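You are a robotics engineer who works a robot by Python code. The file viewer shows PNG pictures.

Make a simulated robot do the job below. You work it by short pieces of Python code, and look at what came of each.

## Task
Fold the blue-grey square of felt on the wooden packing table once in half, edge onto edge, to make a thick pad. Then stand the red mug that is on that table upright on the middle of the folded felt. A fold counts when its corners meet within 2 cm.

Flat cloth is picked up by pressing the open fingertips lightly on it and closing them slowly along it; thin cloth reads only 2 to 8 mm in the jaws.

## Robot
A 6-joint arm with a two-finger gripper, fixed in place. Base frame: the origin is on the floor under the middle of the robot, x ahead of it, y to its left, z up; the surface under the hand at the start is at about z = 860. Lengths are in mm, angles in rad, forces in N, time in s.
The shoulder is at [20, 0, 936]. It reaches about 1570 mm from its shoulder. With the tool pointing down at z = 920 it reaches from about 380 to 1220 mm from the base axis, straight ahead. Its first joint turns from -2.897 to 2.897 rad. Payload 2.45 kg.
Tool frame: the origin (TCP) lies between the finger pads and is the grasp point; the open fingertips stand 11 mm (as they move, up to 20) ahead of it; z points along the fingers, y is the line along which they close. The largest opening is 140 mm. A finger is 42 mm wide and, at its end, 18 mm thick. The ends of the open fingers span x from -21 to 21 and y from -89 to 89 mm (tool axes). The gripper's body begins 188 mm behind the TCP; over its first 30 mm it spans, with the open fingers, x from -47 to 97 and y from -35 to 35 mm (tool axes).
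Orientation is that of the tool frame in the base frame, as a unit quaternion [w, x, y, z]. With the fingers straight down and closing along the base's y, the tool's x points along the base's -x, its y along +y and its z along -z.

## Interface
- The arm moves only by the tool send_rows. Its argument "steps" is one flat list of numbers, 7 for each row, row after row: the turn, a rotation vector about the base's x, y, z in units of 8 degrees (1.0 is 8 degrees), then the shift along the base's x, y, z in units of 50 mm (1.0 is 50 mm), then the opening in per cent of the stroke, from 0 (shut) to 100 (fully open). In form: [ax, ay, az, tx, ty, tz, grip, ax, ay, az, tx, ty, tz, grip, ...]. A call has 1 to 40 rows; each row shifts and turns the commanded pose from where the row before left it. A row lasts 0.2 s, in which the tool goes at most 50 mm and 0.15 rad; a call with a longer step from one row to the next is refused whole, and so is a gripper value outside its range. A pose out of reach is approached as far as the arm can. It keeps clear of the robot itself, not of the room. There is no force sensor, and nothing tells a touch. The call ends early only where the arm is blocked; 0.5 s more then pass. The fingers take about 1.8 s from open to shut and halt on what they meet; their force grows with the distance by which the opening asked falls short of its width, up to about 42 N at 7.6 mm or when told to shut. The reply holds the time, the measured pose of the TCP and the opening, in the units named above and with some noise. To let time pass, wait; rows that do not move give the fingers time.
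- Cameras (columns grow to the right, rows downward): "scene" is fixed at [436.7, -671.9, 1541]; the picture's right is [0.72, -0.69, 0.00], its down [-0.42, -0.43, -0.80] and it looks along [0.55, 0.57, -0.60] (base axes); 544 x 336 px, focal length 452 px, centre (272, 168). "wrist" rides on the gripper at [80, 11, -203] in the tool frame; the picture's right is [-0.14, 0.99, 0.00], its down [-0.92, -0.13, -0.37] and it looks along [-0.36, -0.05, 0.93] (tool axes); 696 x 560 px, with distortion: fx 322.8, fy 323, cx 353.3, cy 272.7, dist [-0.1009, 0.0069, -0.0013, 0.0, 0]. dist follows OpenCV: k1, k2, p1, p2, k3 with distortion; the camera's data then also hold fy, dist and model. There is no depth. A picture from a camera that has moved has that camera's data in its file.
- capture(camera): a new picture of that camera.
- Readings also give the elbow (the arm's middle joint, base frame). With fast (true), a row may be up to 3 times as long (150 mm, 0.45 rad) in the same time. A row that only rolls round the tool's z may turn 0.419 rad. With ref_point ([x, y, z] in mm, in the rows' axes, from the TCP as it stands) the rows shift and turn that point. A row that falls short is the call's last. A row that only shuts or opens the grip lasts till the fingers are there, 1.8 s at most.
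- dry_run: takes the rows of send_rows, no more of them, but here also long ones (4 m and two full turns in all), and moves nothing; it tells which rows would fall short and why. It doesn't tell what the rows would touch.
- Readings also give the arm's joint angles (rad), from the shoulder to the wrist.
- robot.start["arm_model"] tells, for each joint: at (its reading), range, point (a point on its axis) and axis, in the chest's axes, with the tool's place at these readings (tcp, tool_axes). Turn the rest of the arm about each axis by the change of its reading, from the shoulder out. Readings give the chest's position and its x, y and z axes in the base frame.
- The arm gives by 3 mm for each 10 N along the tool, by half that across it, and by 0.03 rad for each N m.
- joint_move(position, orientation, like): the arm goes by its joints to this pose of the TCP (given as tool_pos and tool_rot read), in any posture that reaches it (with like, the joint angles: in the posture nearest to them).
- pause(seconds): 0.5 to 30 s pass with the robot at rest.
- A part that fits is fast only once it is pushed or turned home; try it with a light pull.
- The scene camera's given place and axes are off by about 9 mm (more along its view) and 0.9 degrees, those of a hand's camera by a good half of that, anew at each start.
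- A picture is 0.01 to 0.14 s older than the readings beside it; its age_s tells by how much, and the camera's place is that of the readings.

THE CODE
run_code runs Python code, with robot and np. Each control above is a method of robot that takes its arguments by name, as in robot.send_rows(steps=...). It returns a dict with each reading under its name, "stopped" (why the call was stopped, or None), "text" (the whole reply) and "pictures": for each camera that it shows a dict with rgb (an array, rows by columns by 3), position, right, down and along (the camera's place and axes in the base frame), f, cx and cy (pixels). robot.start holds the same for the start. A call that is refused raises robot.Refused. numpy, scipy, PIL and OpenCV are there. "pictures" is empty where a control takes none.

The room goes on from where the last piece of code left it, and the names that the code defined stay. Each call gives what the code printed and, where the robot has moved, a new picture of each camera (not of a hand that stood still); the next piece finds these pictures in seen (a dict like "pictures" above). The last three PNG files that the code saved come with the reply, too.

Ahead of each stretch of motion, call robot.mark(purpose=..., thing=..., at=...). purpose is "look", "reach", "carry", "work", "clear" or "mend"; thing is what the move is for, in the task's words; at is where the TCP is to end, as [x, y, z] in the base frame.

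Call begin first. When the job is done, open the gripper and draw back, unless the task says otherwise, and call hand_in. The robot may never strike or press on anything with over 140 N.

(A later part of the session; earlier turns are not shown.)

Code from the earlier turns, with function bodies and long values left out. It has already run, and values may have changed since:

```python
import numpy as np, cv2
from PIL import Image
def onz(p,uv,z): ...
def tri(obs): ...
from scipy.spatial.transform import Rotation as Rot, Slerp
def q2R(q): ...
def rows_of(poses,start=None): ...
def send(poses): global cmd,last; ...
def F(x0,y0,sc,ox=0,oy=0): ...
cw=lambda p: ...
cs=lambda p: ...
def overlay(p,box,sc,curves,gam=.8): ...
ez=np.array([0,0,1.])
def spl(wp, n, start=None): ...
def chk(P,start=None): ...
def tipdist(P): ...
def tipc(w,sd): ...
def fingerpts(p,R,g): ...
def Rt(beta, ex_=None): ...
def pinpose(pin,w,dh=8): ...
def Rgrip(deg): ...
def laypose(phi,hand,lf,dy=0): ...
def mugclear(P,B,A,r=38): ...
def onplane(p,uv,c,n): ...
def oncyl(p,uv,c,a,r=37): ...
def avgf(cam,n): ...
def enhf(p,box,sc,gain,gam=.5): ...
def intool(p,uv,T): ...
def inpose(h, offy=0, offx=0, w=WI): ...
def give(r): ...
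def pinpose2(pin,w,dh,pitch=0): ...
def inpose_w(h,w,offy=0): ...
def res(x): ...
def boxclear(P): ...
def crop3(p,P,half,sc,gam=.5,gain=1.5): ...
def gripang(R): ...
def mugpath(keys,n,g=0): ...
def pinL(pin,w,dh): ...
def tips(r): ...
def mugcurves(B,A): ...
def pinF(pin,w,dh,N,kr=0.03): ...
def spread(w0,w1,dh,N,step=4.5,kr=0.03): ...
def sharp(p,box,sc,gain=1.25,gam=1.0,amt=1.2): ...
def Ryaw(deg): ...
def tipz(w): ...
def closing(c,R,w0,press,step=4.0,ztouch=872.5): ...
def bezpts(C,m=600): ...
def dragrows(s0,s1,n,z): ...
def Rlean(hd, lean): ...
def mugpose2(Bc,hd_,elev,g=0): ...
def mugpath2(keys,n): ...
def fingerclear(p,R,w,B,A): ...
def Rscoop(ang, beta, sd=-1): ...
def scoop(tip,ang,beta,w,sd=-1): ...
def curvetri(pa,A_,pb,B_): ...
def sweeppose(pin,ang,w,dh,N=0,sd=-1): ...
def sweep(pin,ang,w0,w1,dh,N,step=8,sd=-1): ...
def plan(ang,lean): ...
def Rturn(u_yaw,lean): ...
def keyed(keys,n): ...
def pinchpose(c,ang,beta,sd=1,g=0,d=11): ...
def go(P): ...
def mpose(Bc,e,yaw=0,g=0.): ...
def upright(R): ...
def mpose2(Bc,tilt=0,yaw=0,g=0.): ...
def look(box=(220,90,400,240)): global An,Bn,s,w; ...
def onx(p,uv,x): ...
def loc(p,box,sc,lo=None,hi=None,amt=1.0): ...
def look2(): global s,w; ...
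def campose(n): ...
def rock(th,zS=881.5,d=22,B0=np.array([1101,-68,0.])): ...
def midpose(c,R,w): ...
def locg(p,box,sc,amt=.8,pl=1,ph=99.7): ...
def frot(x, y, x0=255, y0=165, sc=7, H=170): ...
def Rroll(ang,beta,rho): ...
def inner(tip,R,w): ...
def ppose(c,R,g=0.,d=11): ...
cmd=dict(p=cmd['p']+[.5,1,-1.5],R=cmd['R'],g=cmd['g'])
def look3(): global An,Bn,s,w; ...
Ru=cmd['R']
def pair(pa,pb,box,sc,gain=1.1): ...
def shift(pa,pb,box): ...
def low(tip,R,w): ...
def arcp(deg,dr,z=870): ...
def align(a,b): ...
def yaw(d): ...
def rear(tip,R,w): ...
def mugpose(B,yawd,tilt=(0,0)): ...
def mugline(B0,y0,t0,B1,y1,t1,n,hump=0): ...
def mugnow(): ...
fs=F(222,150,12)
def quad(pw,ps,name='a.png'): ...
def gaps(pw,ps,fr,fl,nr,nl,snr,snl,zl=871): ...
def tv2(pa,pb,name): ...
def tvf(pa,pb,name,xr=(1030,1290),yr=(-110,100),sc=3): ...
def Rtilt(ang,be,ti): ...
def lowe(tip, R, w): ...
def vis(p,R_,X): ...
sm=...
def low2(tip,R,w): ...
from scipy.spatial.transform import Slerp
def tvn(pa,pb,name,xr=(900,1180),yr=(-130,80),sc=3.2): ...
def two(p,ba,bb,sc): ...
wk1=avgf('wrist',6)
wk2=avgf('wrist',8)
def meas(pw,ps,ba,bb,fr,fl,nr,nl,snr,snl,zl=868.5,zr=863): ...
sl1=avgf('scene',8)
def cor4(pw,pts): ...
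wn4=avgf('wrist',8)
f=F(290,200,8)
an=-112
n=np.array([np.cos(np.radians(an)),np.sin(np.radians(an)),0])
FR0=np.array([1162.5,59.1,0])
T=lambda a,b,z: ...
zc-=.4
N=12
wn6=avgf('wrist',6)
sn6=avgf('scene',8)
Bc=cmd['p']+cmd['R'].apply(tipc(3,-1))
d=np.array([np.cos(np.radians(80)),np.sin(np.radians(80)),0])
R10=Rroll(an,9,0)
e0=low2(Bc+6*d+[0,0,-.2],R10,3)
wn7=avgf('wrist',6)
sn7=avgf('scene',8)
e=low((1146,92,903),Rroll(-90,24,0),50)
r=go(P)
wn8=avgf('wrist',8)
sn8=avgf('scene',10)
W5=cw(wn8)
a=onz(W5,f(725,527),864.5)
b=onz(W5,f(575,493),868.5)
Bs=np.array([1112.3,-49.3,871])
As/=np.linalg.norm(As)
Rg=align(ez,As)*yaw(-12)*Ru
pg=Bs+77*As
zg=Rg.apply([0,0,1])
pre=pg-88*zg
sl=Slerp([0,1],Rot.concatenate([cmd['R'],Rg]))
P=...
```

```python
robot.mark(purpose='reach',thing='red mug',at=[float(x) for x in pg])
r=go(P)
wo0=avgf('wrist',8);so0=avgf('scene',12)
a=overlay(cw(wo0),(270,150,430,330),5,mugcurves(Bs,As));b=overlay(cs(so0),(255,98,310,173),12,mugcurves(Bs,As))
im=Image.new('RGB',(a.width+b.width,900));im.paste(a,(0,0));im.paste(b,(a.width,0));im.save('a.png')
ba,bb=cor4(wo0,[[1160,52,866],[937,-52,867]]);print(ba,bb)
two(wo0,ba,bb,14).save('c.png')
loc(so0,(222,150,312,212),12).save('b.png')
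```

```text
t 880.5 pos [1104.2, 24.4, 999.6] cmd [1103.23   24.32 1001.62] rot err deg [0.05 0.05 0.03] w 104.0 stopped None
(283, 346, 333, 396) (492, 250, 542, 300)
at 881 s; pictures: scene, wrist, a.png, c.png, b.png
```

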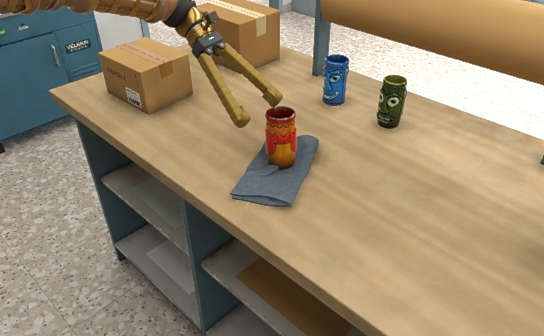

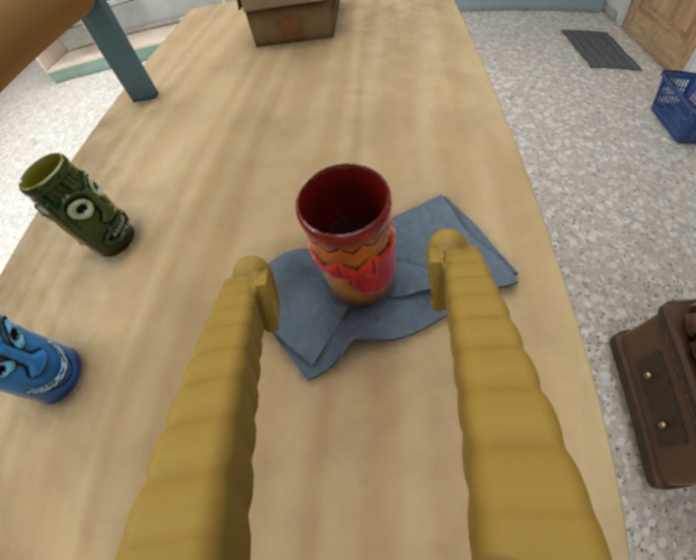

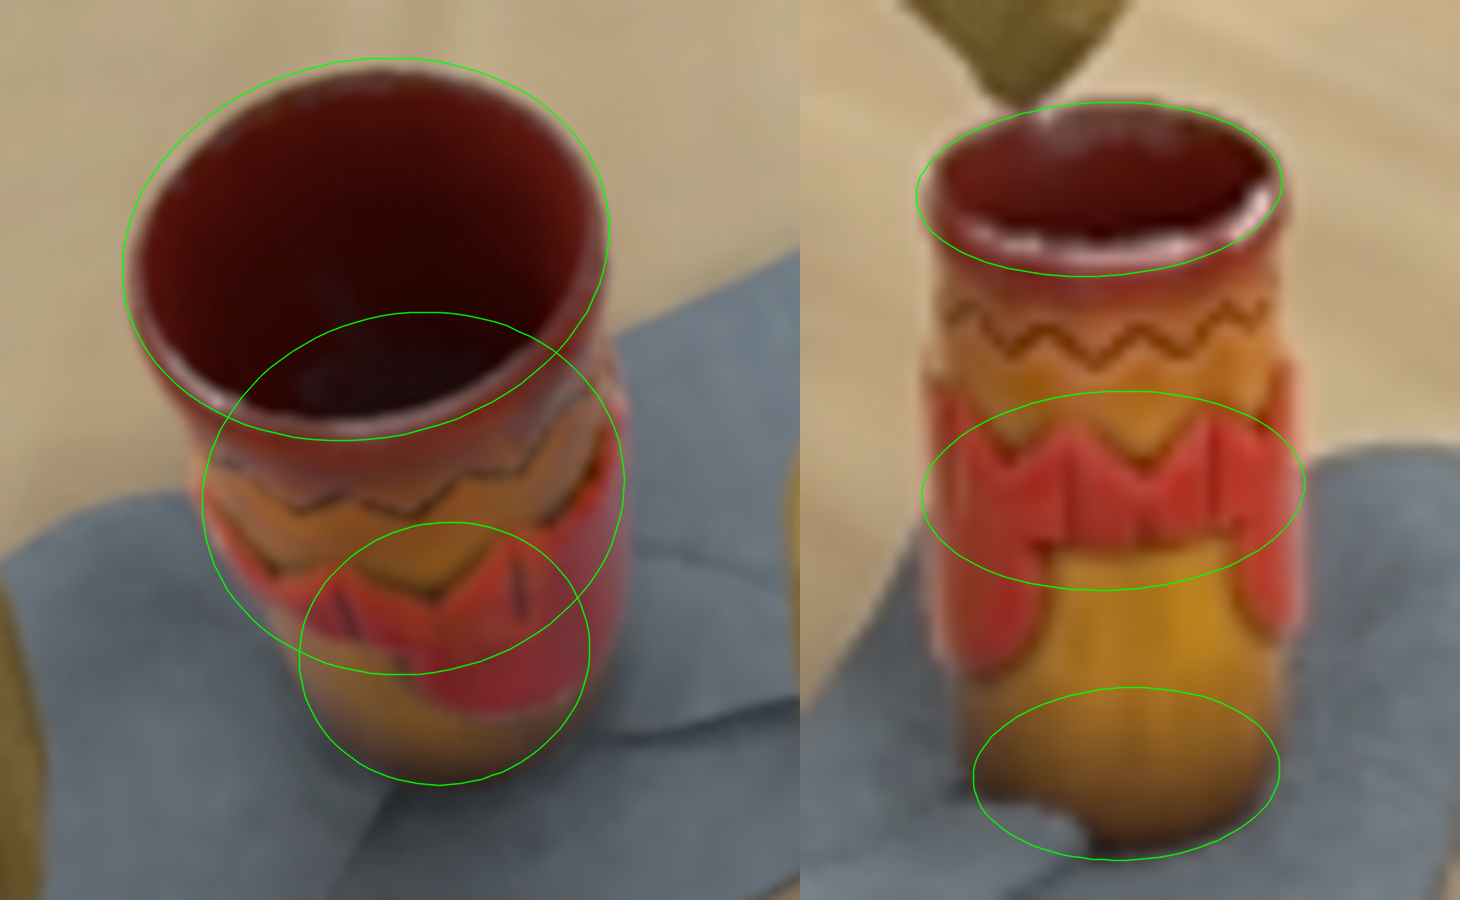

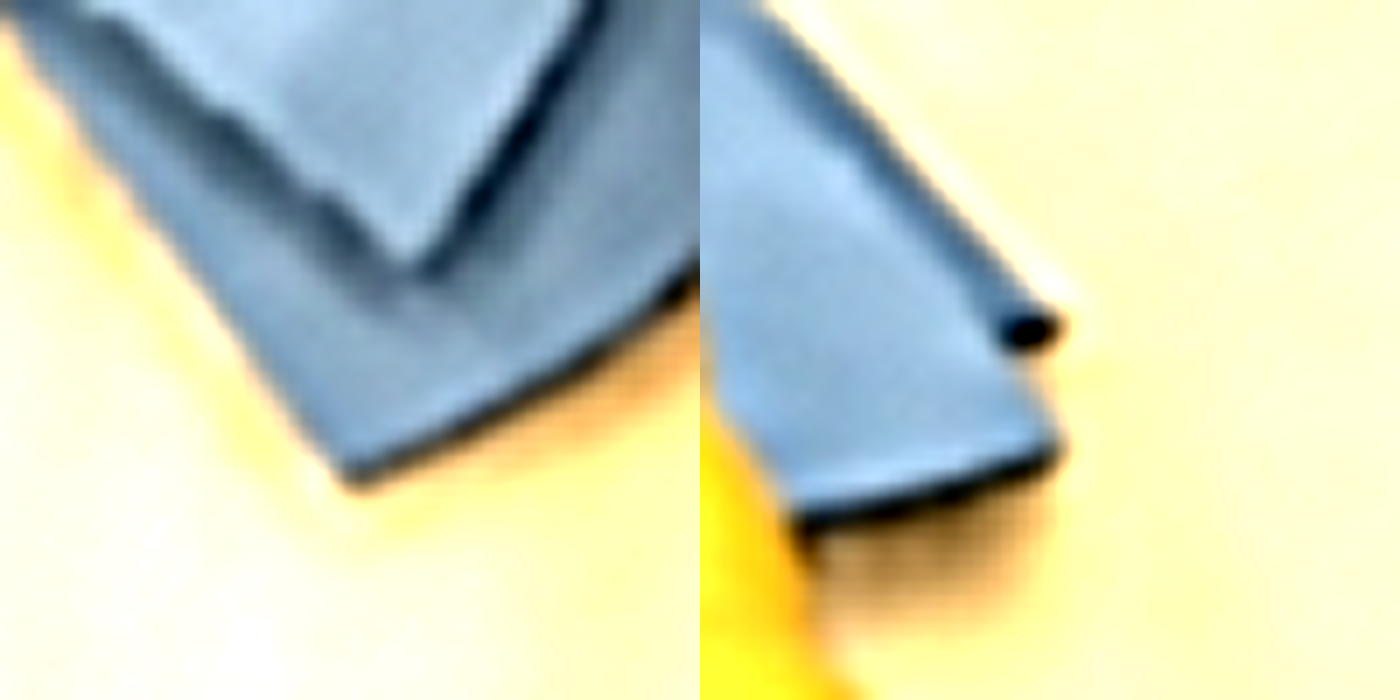

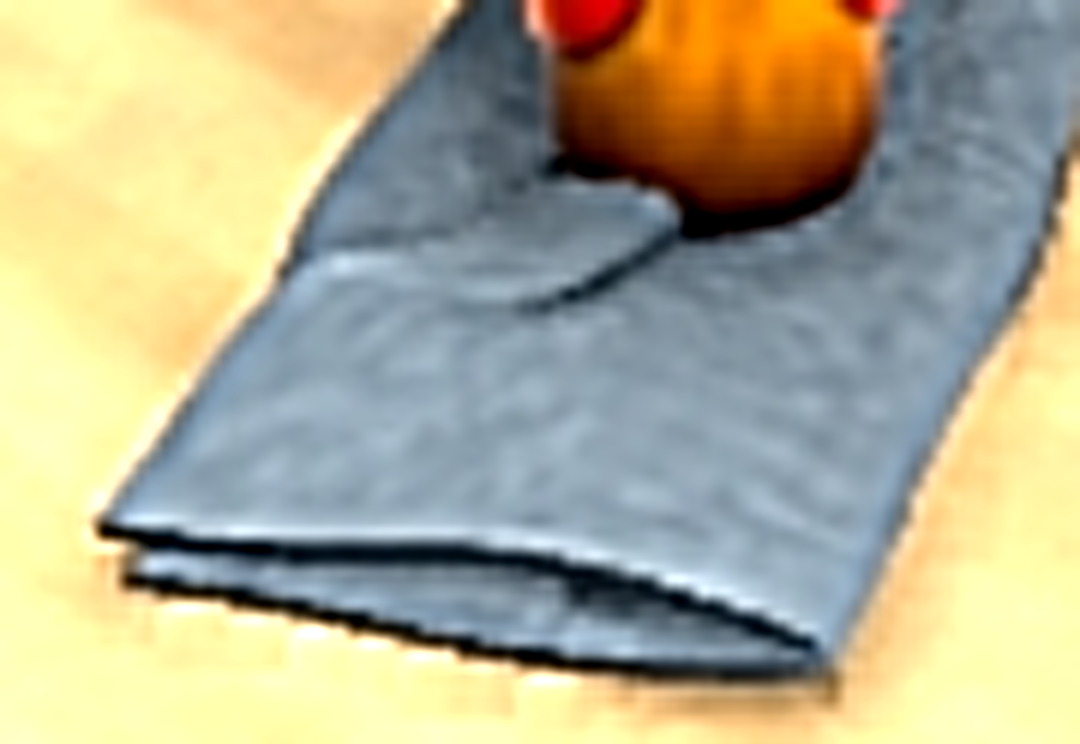

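```python
meas(wo0,so0,ba,bb,(355,487),(412,280),(1060,322),(1062,452),(124,580),(99,526))
Wo=cw(wo0);fa=F(ba[0],ba[1],14)
a=tri([(Wo,fa(355,487)),(cw(wn8),f(725,527))]);b=tri([(Wo,fa(412,280)),(cw(wn8),f(575,493))]);print(a,b,np.linalg.norm(a[0]-b[0]))
Bs=np.array([1112.3,-49.2,871]);As=np.array([-.004,.054,1]);As/=np.linalg.norm(As)
Rg=align(ez,As)*yaw(-12)*Ru;pg=Bs+77*As
e_=np.array(last['tool_pos'])-cmd['p'];pc=pg-e_*.7+[-.5,0,0]
robot.mark(purpose='reach',thing='red mug',at=[float(x) for x in pg])
P=spl([(1,pc,Rg,100/1.4)],9)
r=go(P)
print((np.array(r['tool_pos'])-pg).round(1), q2R(r['tool_rot']).inv().apply(np.array(r['tool_pos'])-pg).round(1))
wo1=avgf('wrist',6)
pair(wk2,wo1,(240,150,470,380),3).save('a.png')
print(shift(wk2,wo1,(290,165,390,200)),shift(wk1,wo1,(290,165,390,200)))
```

```text
FR [1160.2   60.   863. ] FL [1156.1   46.6  868.5] [ -4.1 -13.5   5.5] 15.1
NR [935.8 -57.2 864.4] 0.6 NL [940.1 -44.2 867.6] 1.3 [ 4.4 13.   3.2] 14.1
(array([1158.18,   62.81,  873.74]), [np.float64(0.9178517200186702), np.float64(0.917851720018769)]) (array([1154.14,   48.85,  877.14]), [np.float64(0.2273785612515767), np.float64(0.22737856125167888)]) 14.922103104857454
t 882.6 pos [1111.3, -46.7, 948.8] cmd [1110.81  -45.11  949.3 ] rot err deg [-0.19  0.03  0.47] w 100.5 stopped None
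[-0.7 -1.7  0.9] [1.7 0.9 0.7]
(array([-0.48,  8.61], dtype=float32), 0.9885466784126404) (array([-3.21,  8.07], dtype=float32), 0.9956406173008304)
at 883 s; pictures: scene, wrist, a.png
```

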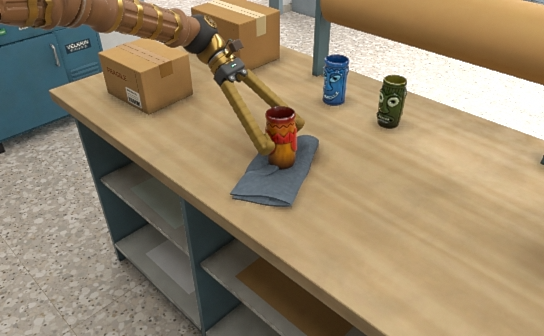

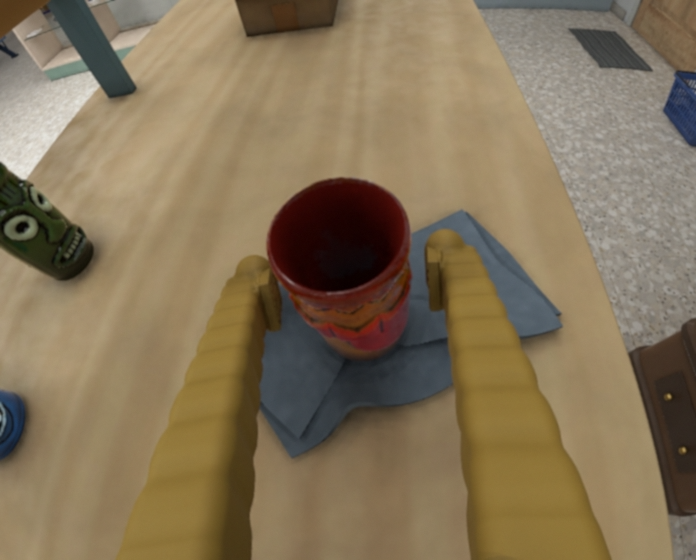

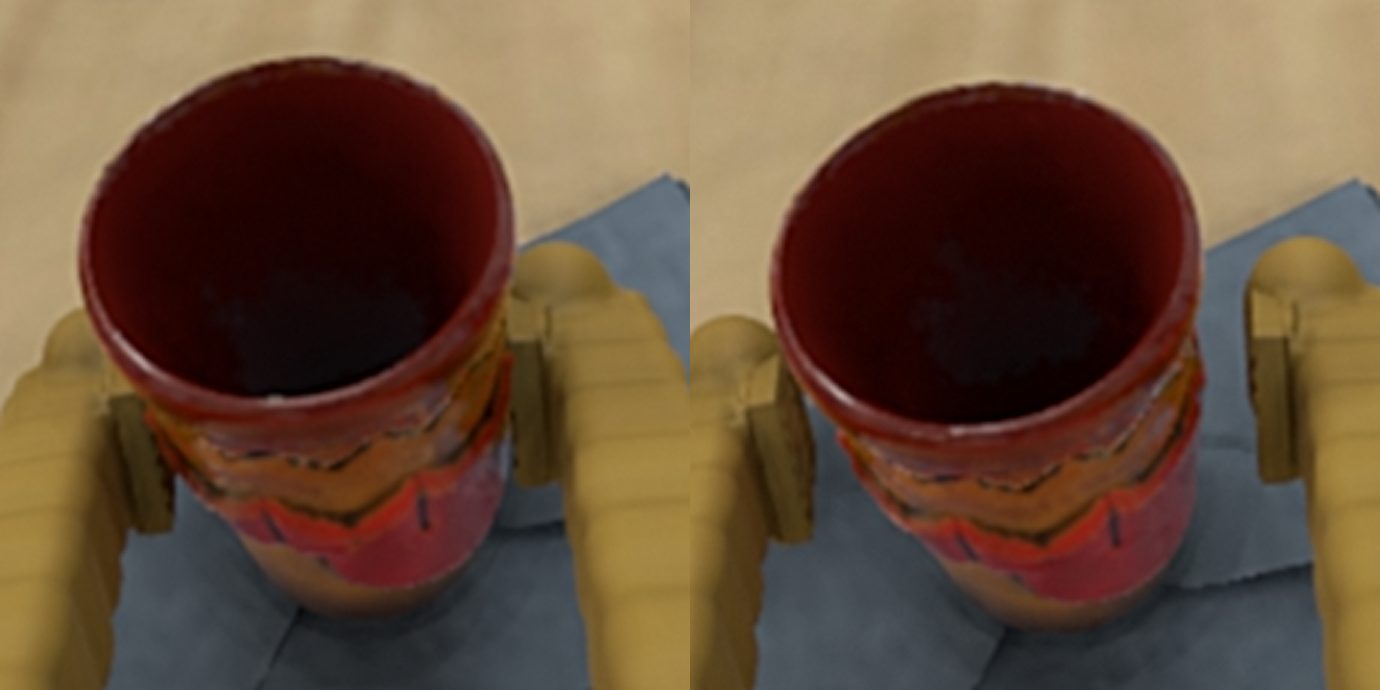

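```python
robot.mark(purpose='reach',thing='red mug',at=[float(x) for x in pg])
r=go([(cmd['p'].copy(),cmd['R'],w/1.4) for w in (92,84,79,75,70,0)])
wo2=avgf('wrist',6);so2=avgf('scene',8);print(r['width'],shift(wo1,wo2,(290,172,390,205)))
pset=cmd['p'].copy();Rset=cmd['R'];mset=np.array(r['tool_pos']);print(mset)
```

```text
t 885.2 pos [1111.2, -46.9, 948.7] cmd [1110.81  -45.11  949.3 ] rot err deg [0.15 0.41 0.47] w 77.6 stopped None
77.6 (array([1.82, 0.61], dtype=float32), 0.9986743130958626)
[1111.2  -46.9  948.7]
at 885 s; pictures: scene, wrist
```

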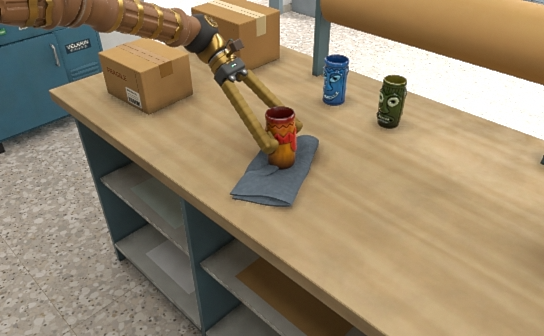

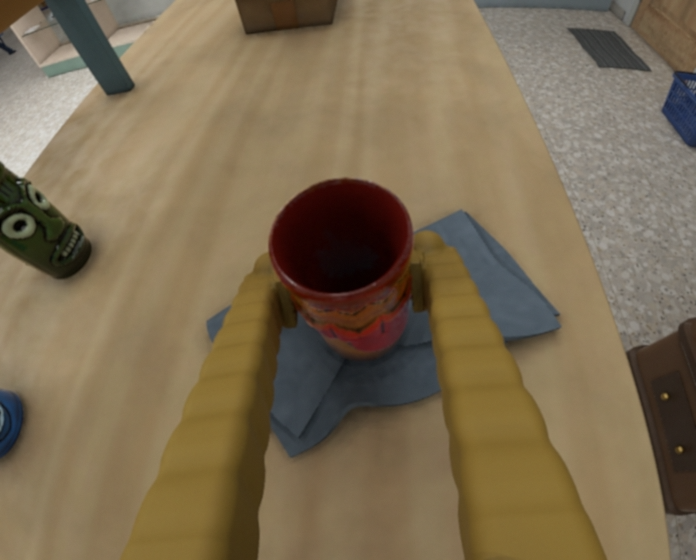

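```python
robot.mark(purpose='carry',thing='red mug',at=[float(x) for x in pset])
r=go(spl([(1,pset+[0,0,9],Rset,0.)],6));print(np.array(r['tool_pos'])-mset)
wo3=avgf('wrist',8);so3=avgf('scene',8)
tvn(wo2,wo3,'a.png',xr=(900,1200),yr=(-120,80),sc=3.2)
pair(so2,so3,(222,100,322,212),6).save('b.png')
```

```text
t 886.7 pos [1111.3, -46.6, 956.7] cmd [1110.81  -45.11  958.3 ] rot err deg [0.33 0.39 0.4 ] w 77.6 stopped None
[0.1 0.3 8. ]
at 887 s; pictures: scene, wrist, a.png, b.png
```

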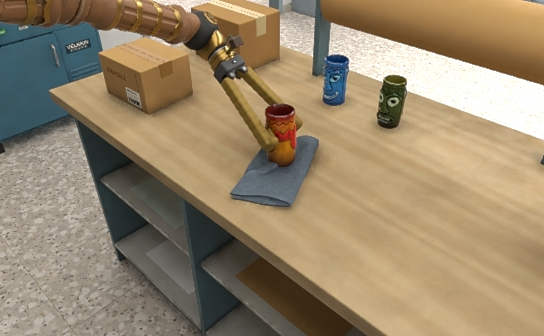

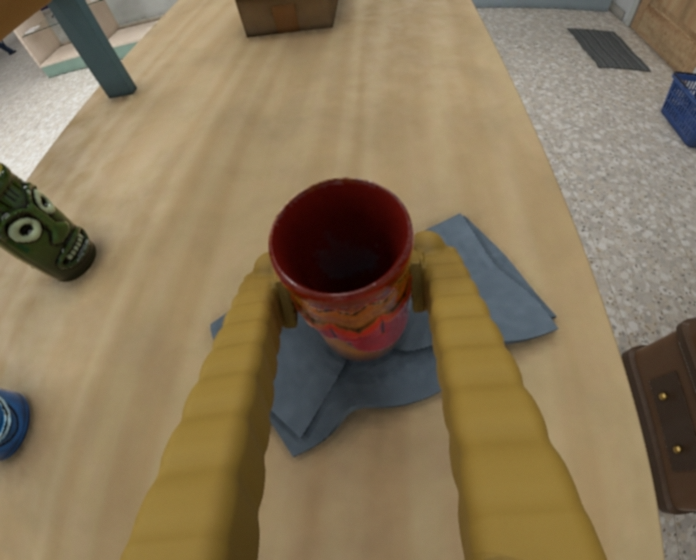

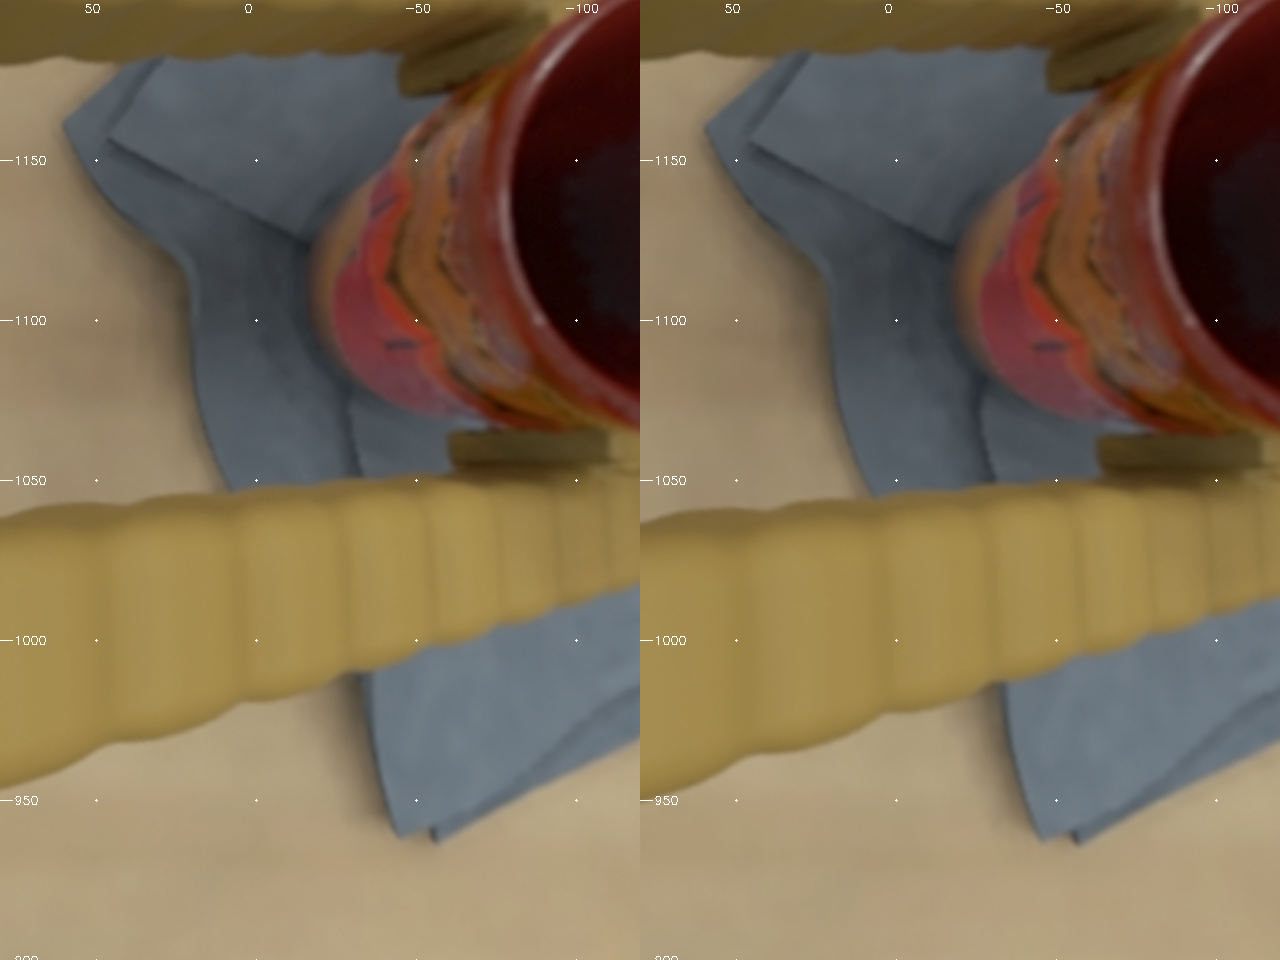

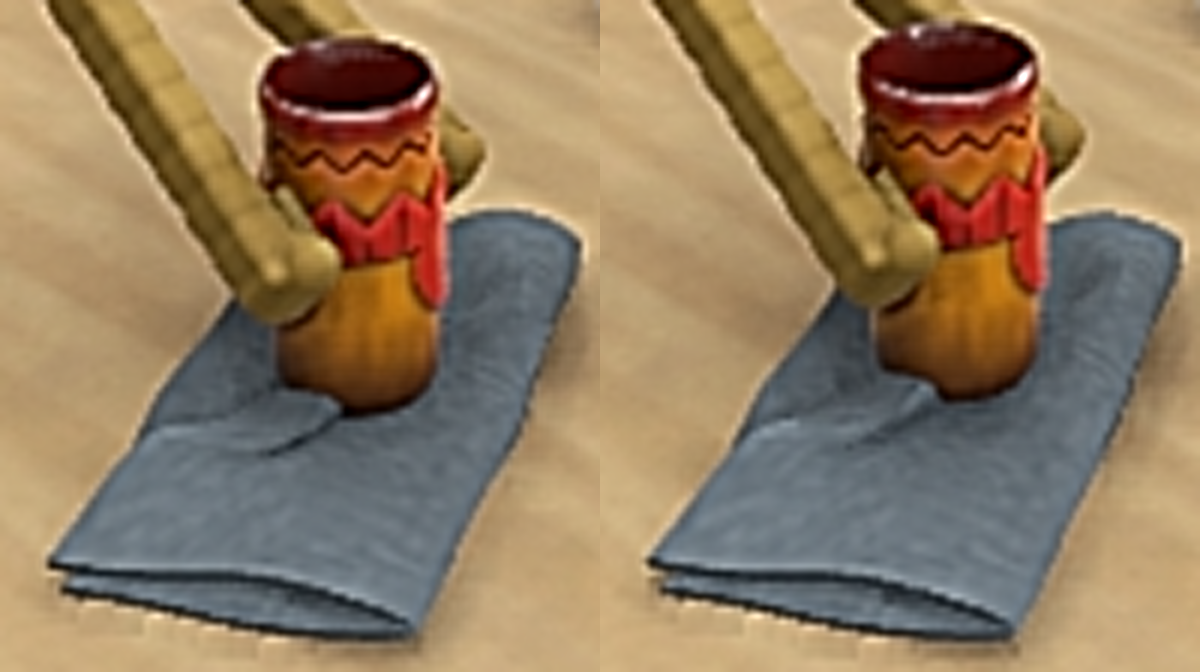

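```python
robot.mark(purpose='carry',thing='red mug',at=[float(x) for x in pset])
r=go(spl([(1,pset+[0,0,.3],Rset,0.)],8));print(np.array(r['tool_pos'])-mset)
wo4=avgf('wrist',8);so4=avgf('scene',8)
tvn(wo2,wo4,'a.png',xr=(900,1200),yr=(-120,80),sc=3.2)
pair(so2,so4,(222,100,322,212),6).save('b.png')
print(shift(so2,so4,(278,110,300,140)))
```

```text
t 888.4 pos [1110.2, -46.5, 950.3] cmd [1110.81  -45.11  949.6 ] rot err deg [0.15 0.41 0.47] w 77.6 stopped None
[-1.   0.4  1.6]
(array([-0.54, -0.18], dtype=float32), 0.9686697295276564)
at 888 s; pictures: scene, wrist, a.png, b.png
```

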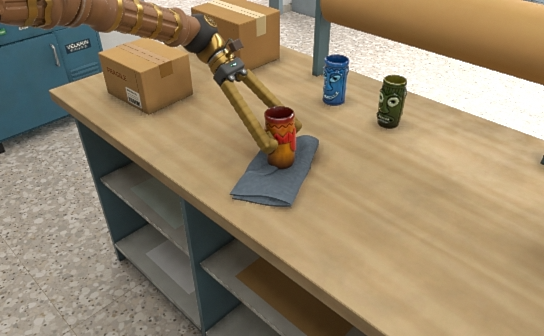

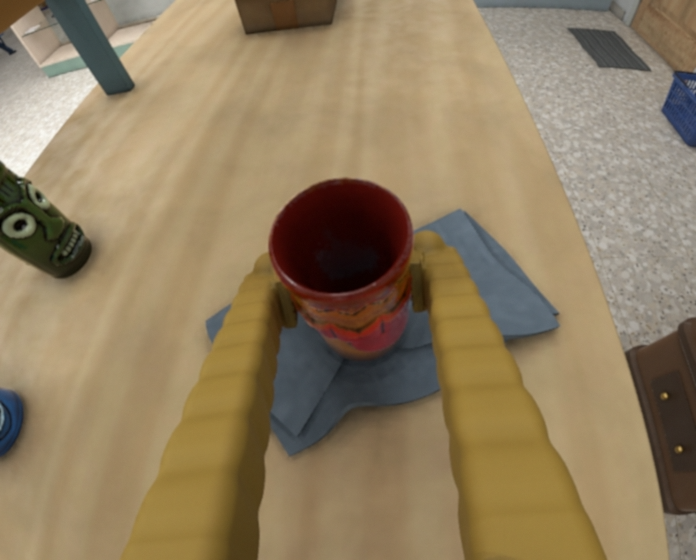

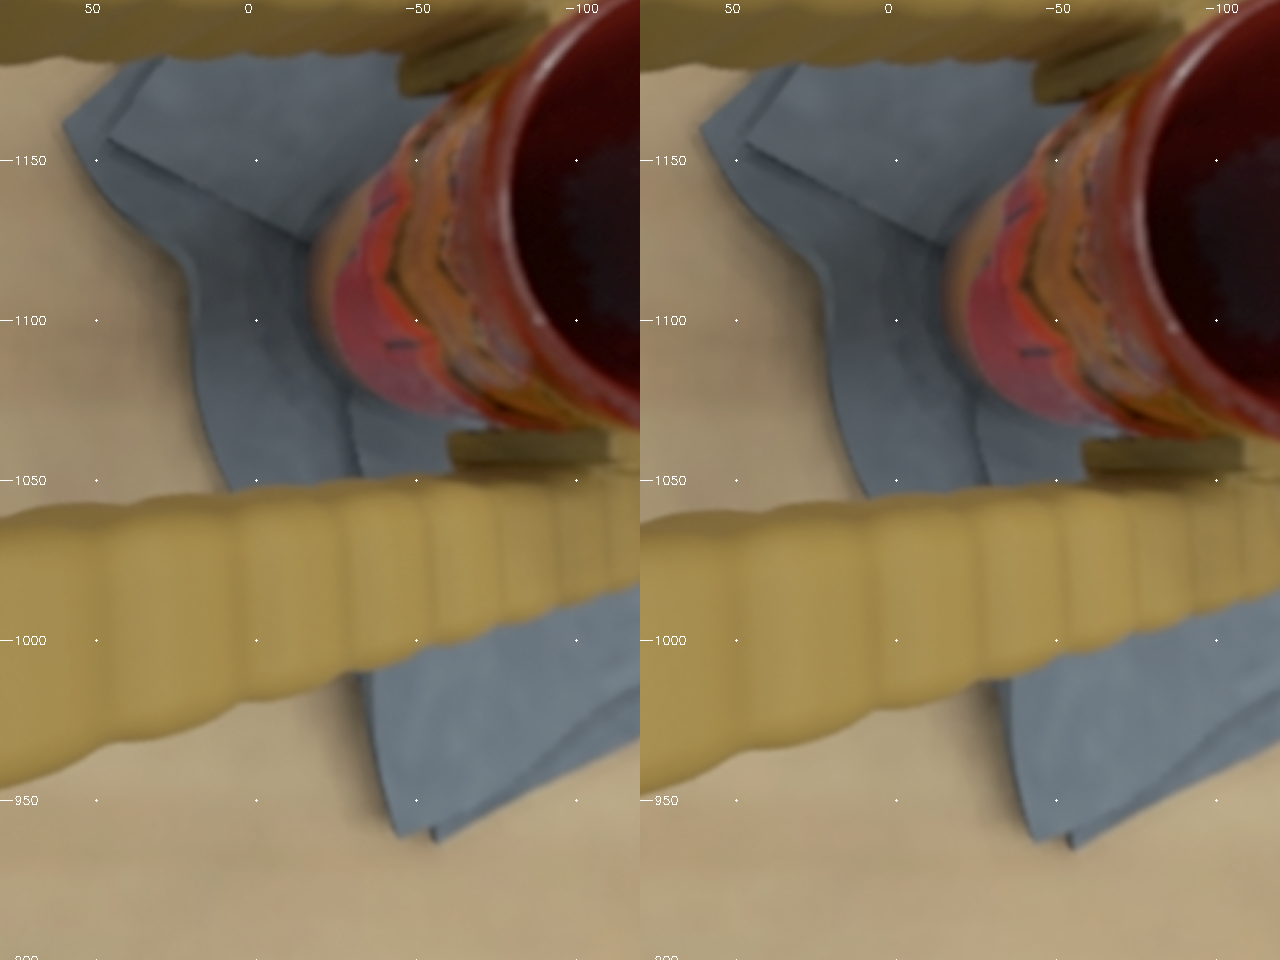

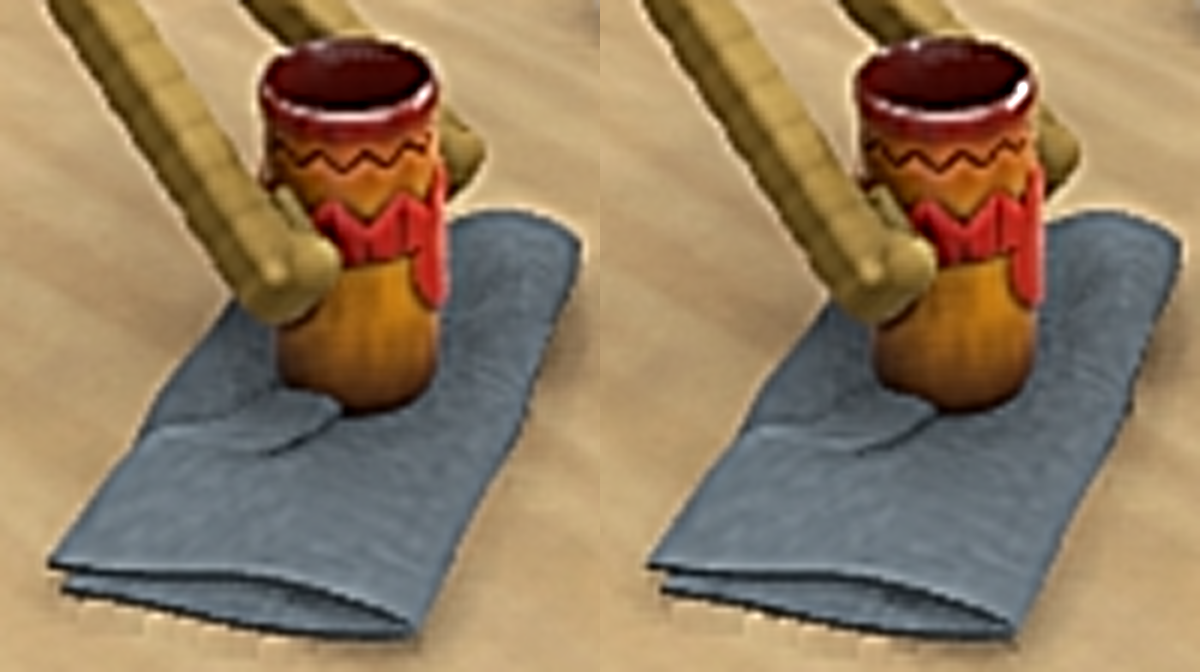

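```python
p0=pset+[0,0,-.4];R0=Rset;zg=R0.apply([0,0,1])
pend=p0-150*zg+[0,0,25]
robot.mark(purpose='clear',thing='red mug',at=[float(x) for x in pend])
r=go([(p0,R0,0.)]+[(p0,R0,w/1.4) for w in (76,80,84,88.5,98,106)])
so5=avgf('scene',6);print(shift(so4,so5,(278,108,298,122)),r['width'])
wo5=avgf('wrist',4);print(shift(wo4,wo5,(290,172,390,205)))
```

```text
t 890.5 pos [1111.2, -45.4, 948.2] cmd [1110.81  -45.11  948.9 ] rot err deg [ 0.46 -0.    0.14] w 105.5 stopped None
(array([ 0.32, -0.66], dtype=float32), 0.9540263006572277) 105.5
(array([-5.44,  0.82], dtype=float32), 0.992893489533465)
at 891 s; pictures: scene, wrist
```

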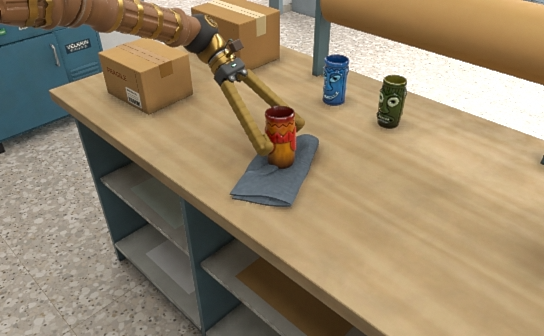

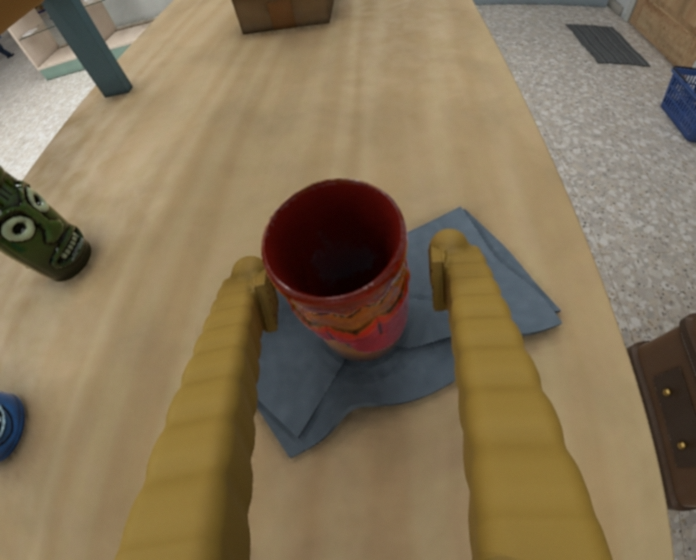

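```python
P=spl([(.55,p0-92*zg,R0,112/1.4),(1,pend,R0,100.)],13);chk(P)
print(min(min(c[0] for c in fingerclear(p,R,g_*1.4,Bs,As)) for p,R,g_ in P),pend.round())
r=go(P);robot.pause(seconds=3)
wz0=avgf('wrist',8);sz0=avgf('scene',12)
robot.pause(seconds=6)
wz=avgf('wrist',12);sz=avgf('scene',14)
print('drift',shift(sz0,sz,(262,104,300,170)),shift(sz0,sz,(226,180,270,212)))
ba,bb=cor4(wz,[[1159,53,866],[937,-51,867]]);print(ba,bb)
two(wz,ba,bb,14).save('c.png')
loc(sz,(222,150,312,212),12).save('b.png')
print('far drift',shift(wz0,wz,ba),'near drift',shift(wz0,wz,bb))
sharp(wz,(220,120,540,380),4).save('a.png')
```

```text
rows 13 max mm 17.1 max rad 0.0
9.3 [1097.   72. 1066.]
t 893.5 pos [1097.3, 69.5, 1066.6] cmd [1096.77   72.41 1066.05] rot err deg [0.34 0.17 0.33] w 138.3 stopped None
drift (array([-0., -0.], dtype=float32), 0.9999696714090202) (array([-0., -0.], dtype=float32), 0.999947715930075)
(293, 319, 343, 369) (463, 243, 513, 293)
Traceback (most recent call last):
  File "code440", line 9, in <module>
    two(wz,ba,bb,14).save('c.png')
    ~~~^^^^^^^^^^^^^
  File "code395", line 4, in two
    a=loc(p,ba,sc);b=loc(p,bb,sc);im=Image.new('RGB',(a.width+b.width,max(a.height,b.height)));im.paste(a,(0,0));im.paste(b,(a.width,0));return im
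                     ~~~^^^^^^^^^
  File "code178", line 8, in loc
    lo=np.percentile(g,.5) if lo is None else lo;hi=np.percentile(g,99.5) if hi is None else hi
       ~~~~~~~~~~~~~^^^^^^
IndexError: index -1 is out of bounds for axis 0 with size 0
at 903 s; pictures: scene, wrist
```

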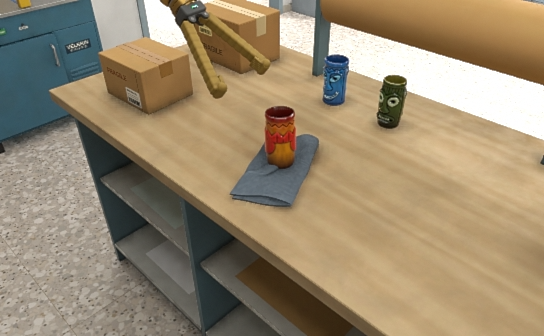

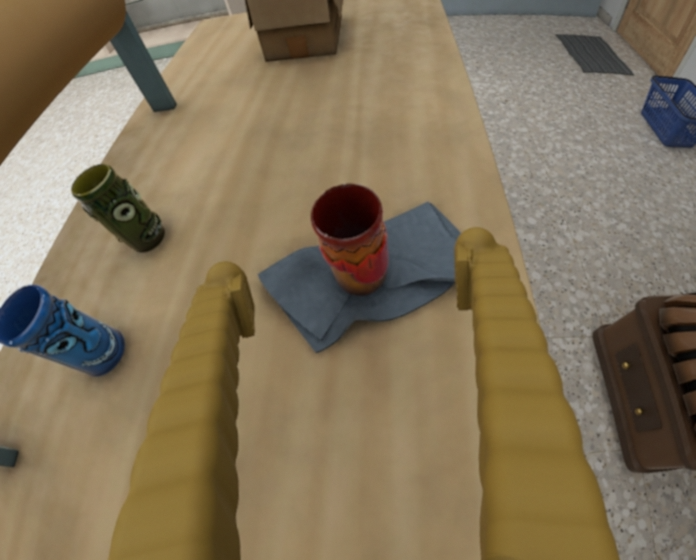

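```python
print('near change since release',shift(so5,sz,(226,184,262,208)),'since pre-grip',shift(so0,sz,(226,184,262,208)))
b5a,b5b=cor4(wo5,[[1159,53,866],[937,-51,867]]);print(b5a,b5b)
a=loc(wz,ba,14);b=loc(wo5,b5b,14);im=Image.new('RGB',(1400,700));im.paste(a,(0,0));im.paste(b,(700,0));im.save('c.png')
loc(sz,(222,150,312,212),12).save('b.png')
Bs=np.array([1111.8,-48.6,871]);As=np.array([.005,.064,1]);As/=np.linalg.norm(As)
a=overlay(cw(wz),(290,170,410,310),6,mugcurves(Bs,As));b=overlay(cs(sz),(255,100,310,170),12,mugcurves(Bs,As))
im=Image.new('RGB',(a.width+b.width,840));im.paste(a,(0,0));im.paste(b,(a.width,0));im.save('a.png')
```

```text
near change since release (array([0.13, 0.01], dtype=float32), 0.9932356176042552) since pre-grip (array([-0.25,  0.03], dtype=float32), 0.9665155316865576)
(269, 421, 319, 471) (535, 290, 585, 340)
at 903 s; pictures: c.png, b.png, a.png
```

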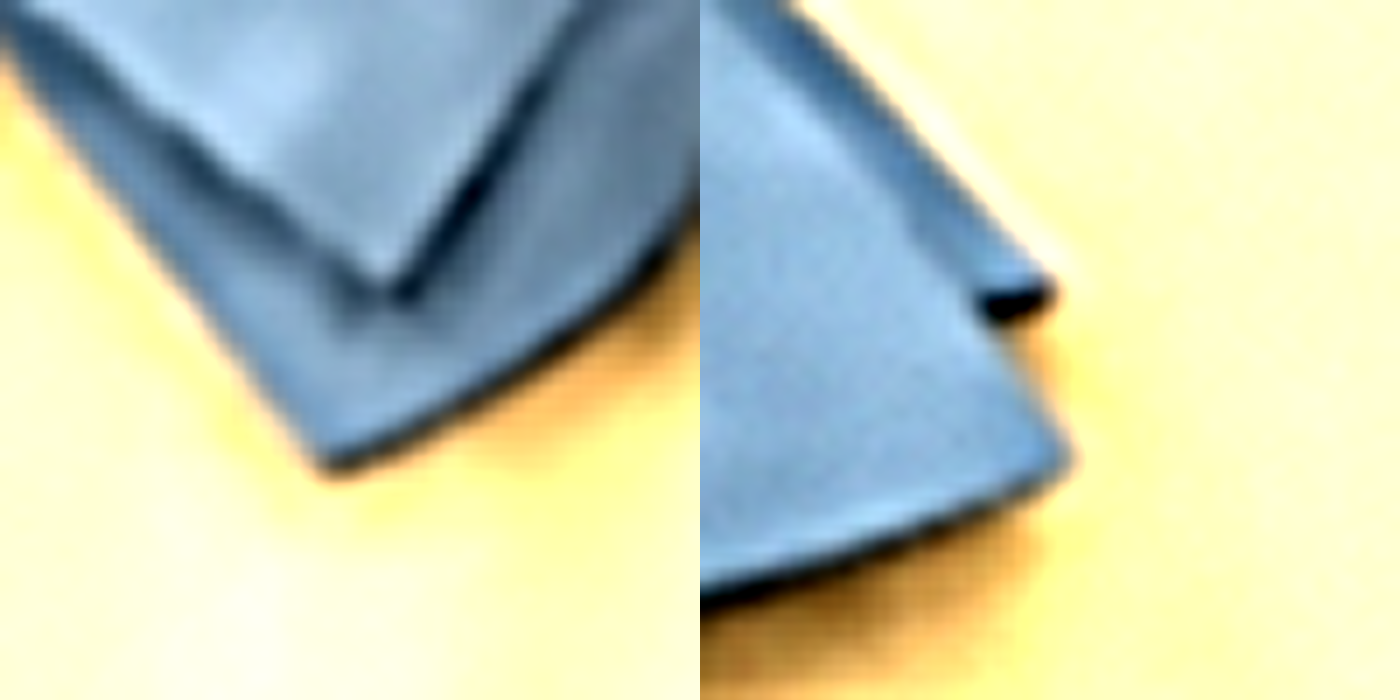

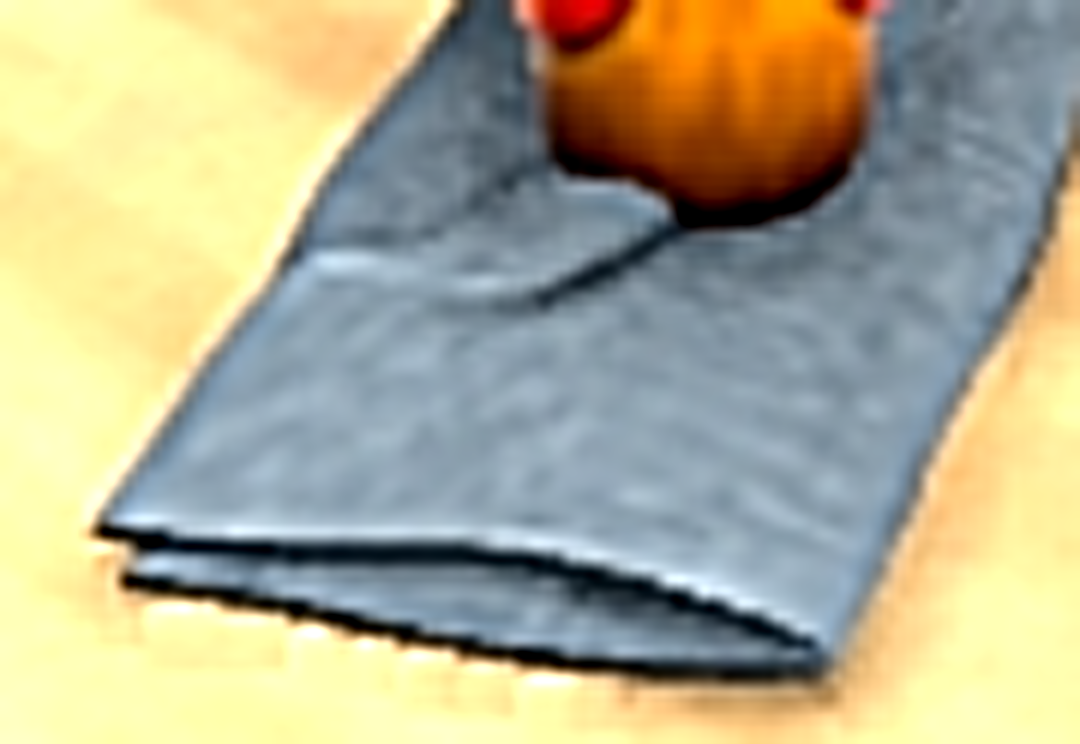

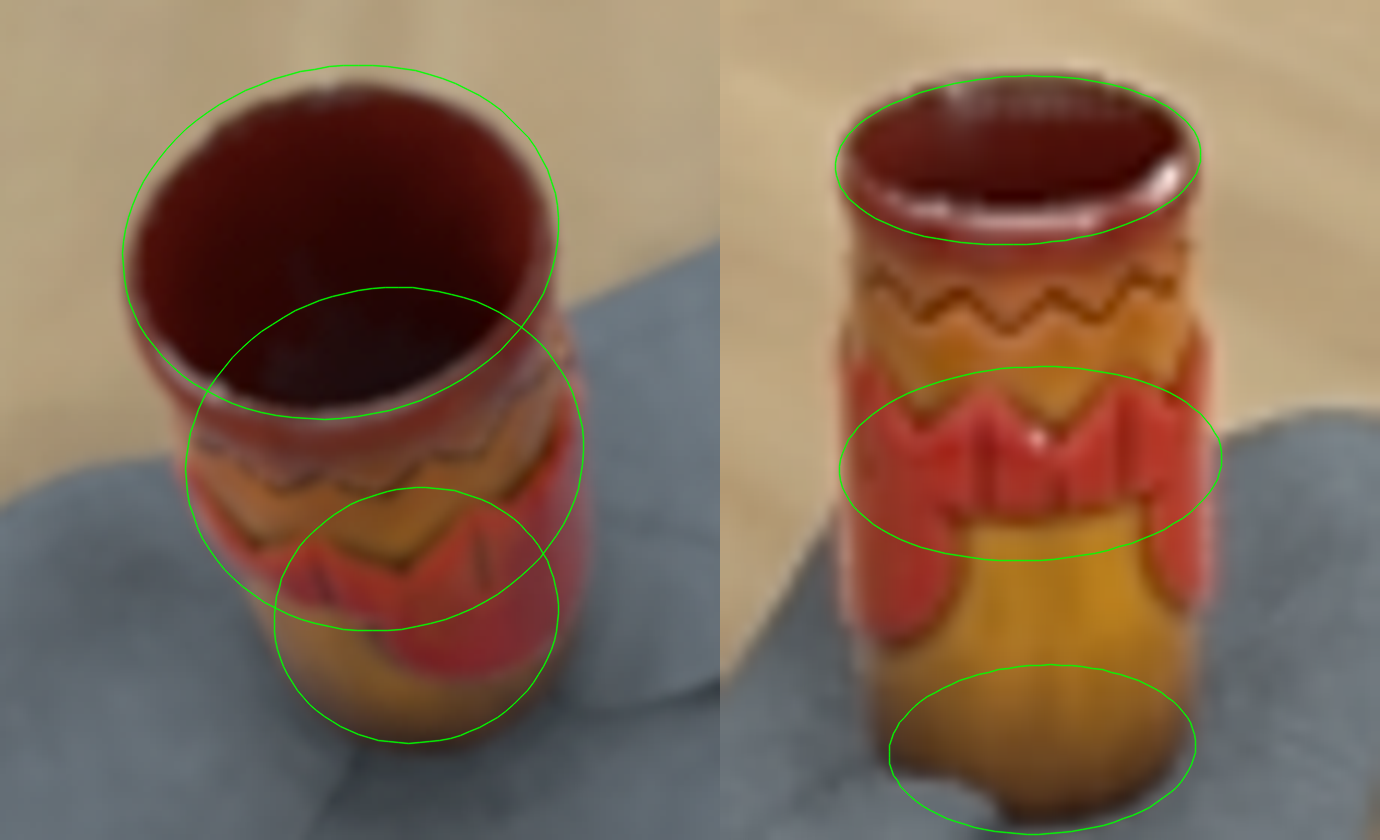

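```python
Wz=cw(wz);Sz=cs(sz);fa=F(ba[0],ba[1],14);fb=F(b5b[0],b5b[1],14,700,0);W5=cw(wo5)
a=onz(Wz,fa(330,476),863);b=onz(Wz,fa(392,305),868.5);print('far',a.round(1),b.round(1),np.linalg.norm(a-b).round(1))
c=tri([(W5,fb(1057,290)),(Sz,fs(122,580))])[0];d=tri([(W5,fb(1076,462)),(Sz,fs(95,529))])[0];print('near',c.round(1),d.round(1),np.linalg.norm(c-d).round(1))
Bs=np.array([1111.5,-47,871]);print('offset',np.linalg.norm(Bs[:2]-[1093,-57]).round(1))
s0=robot.start['pictures']['scene']['rgb']
im=Image.new('RGB',(1088,1344));im.paste(Image.fromarray(s0).resize((1088,672),Image.LANCZOS),(0,0));im.paste(Image.fromarray(sz['rgb']).resize((1088,672),Image.LANCZOS),(0,672));im.save('a.png')
```

```text
far [1162.4   62.   863. ] [1156.9   48.   868.5] 16.0
near [935.4 -56.9 864.6] [939.3 -44.5 867.8] 13.4
offset 21.0
at 903 s; pictures: a.png
```

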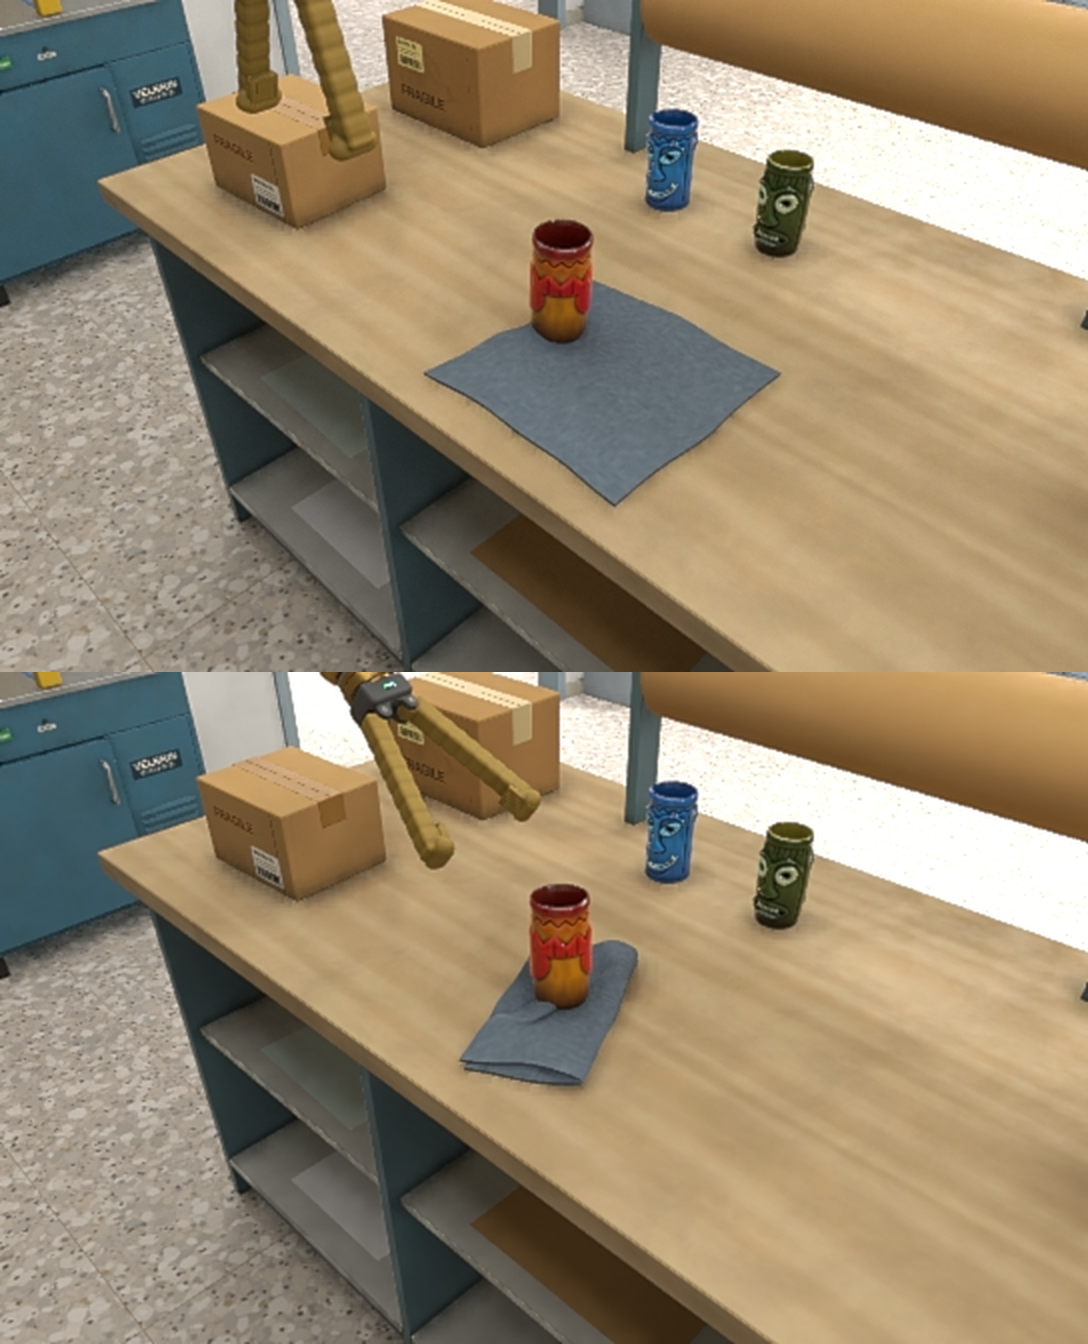

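Request:
hand_in()

```text
Handed in.
```

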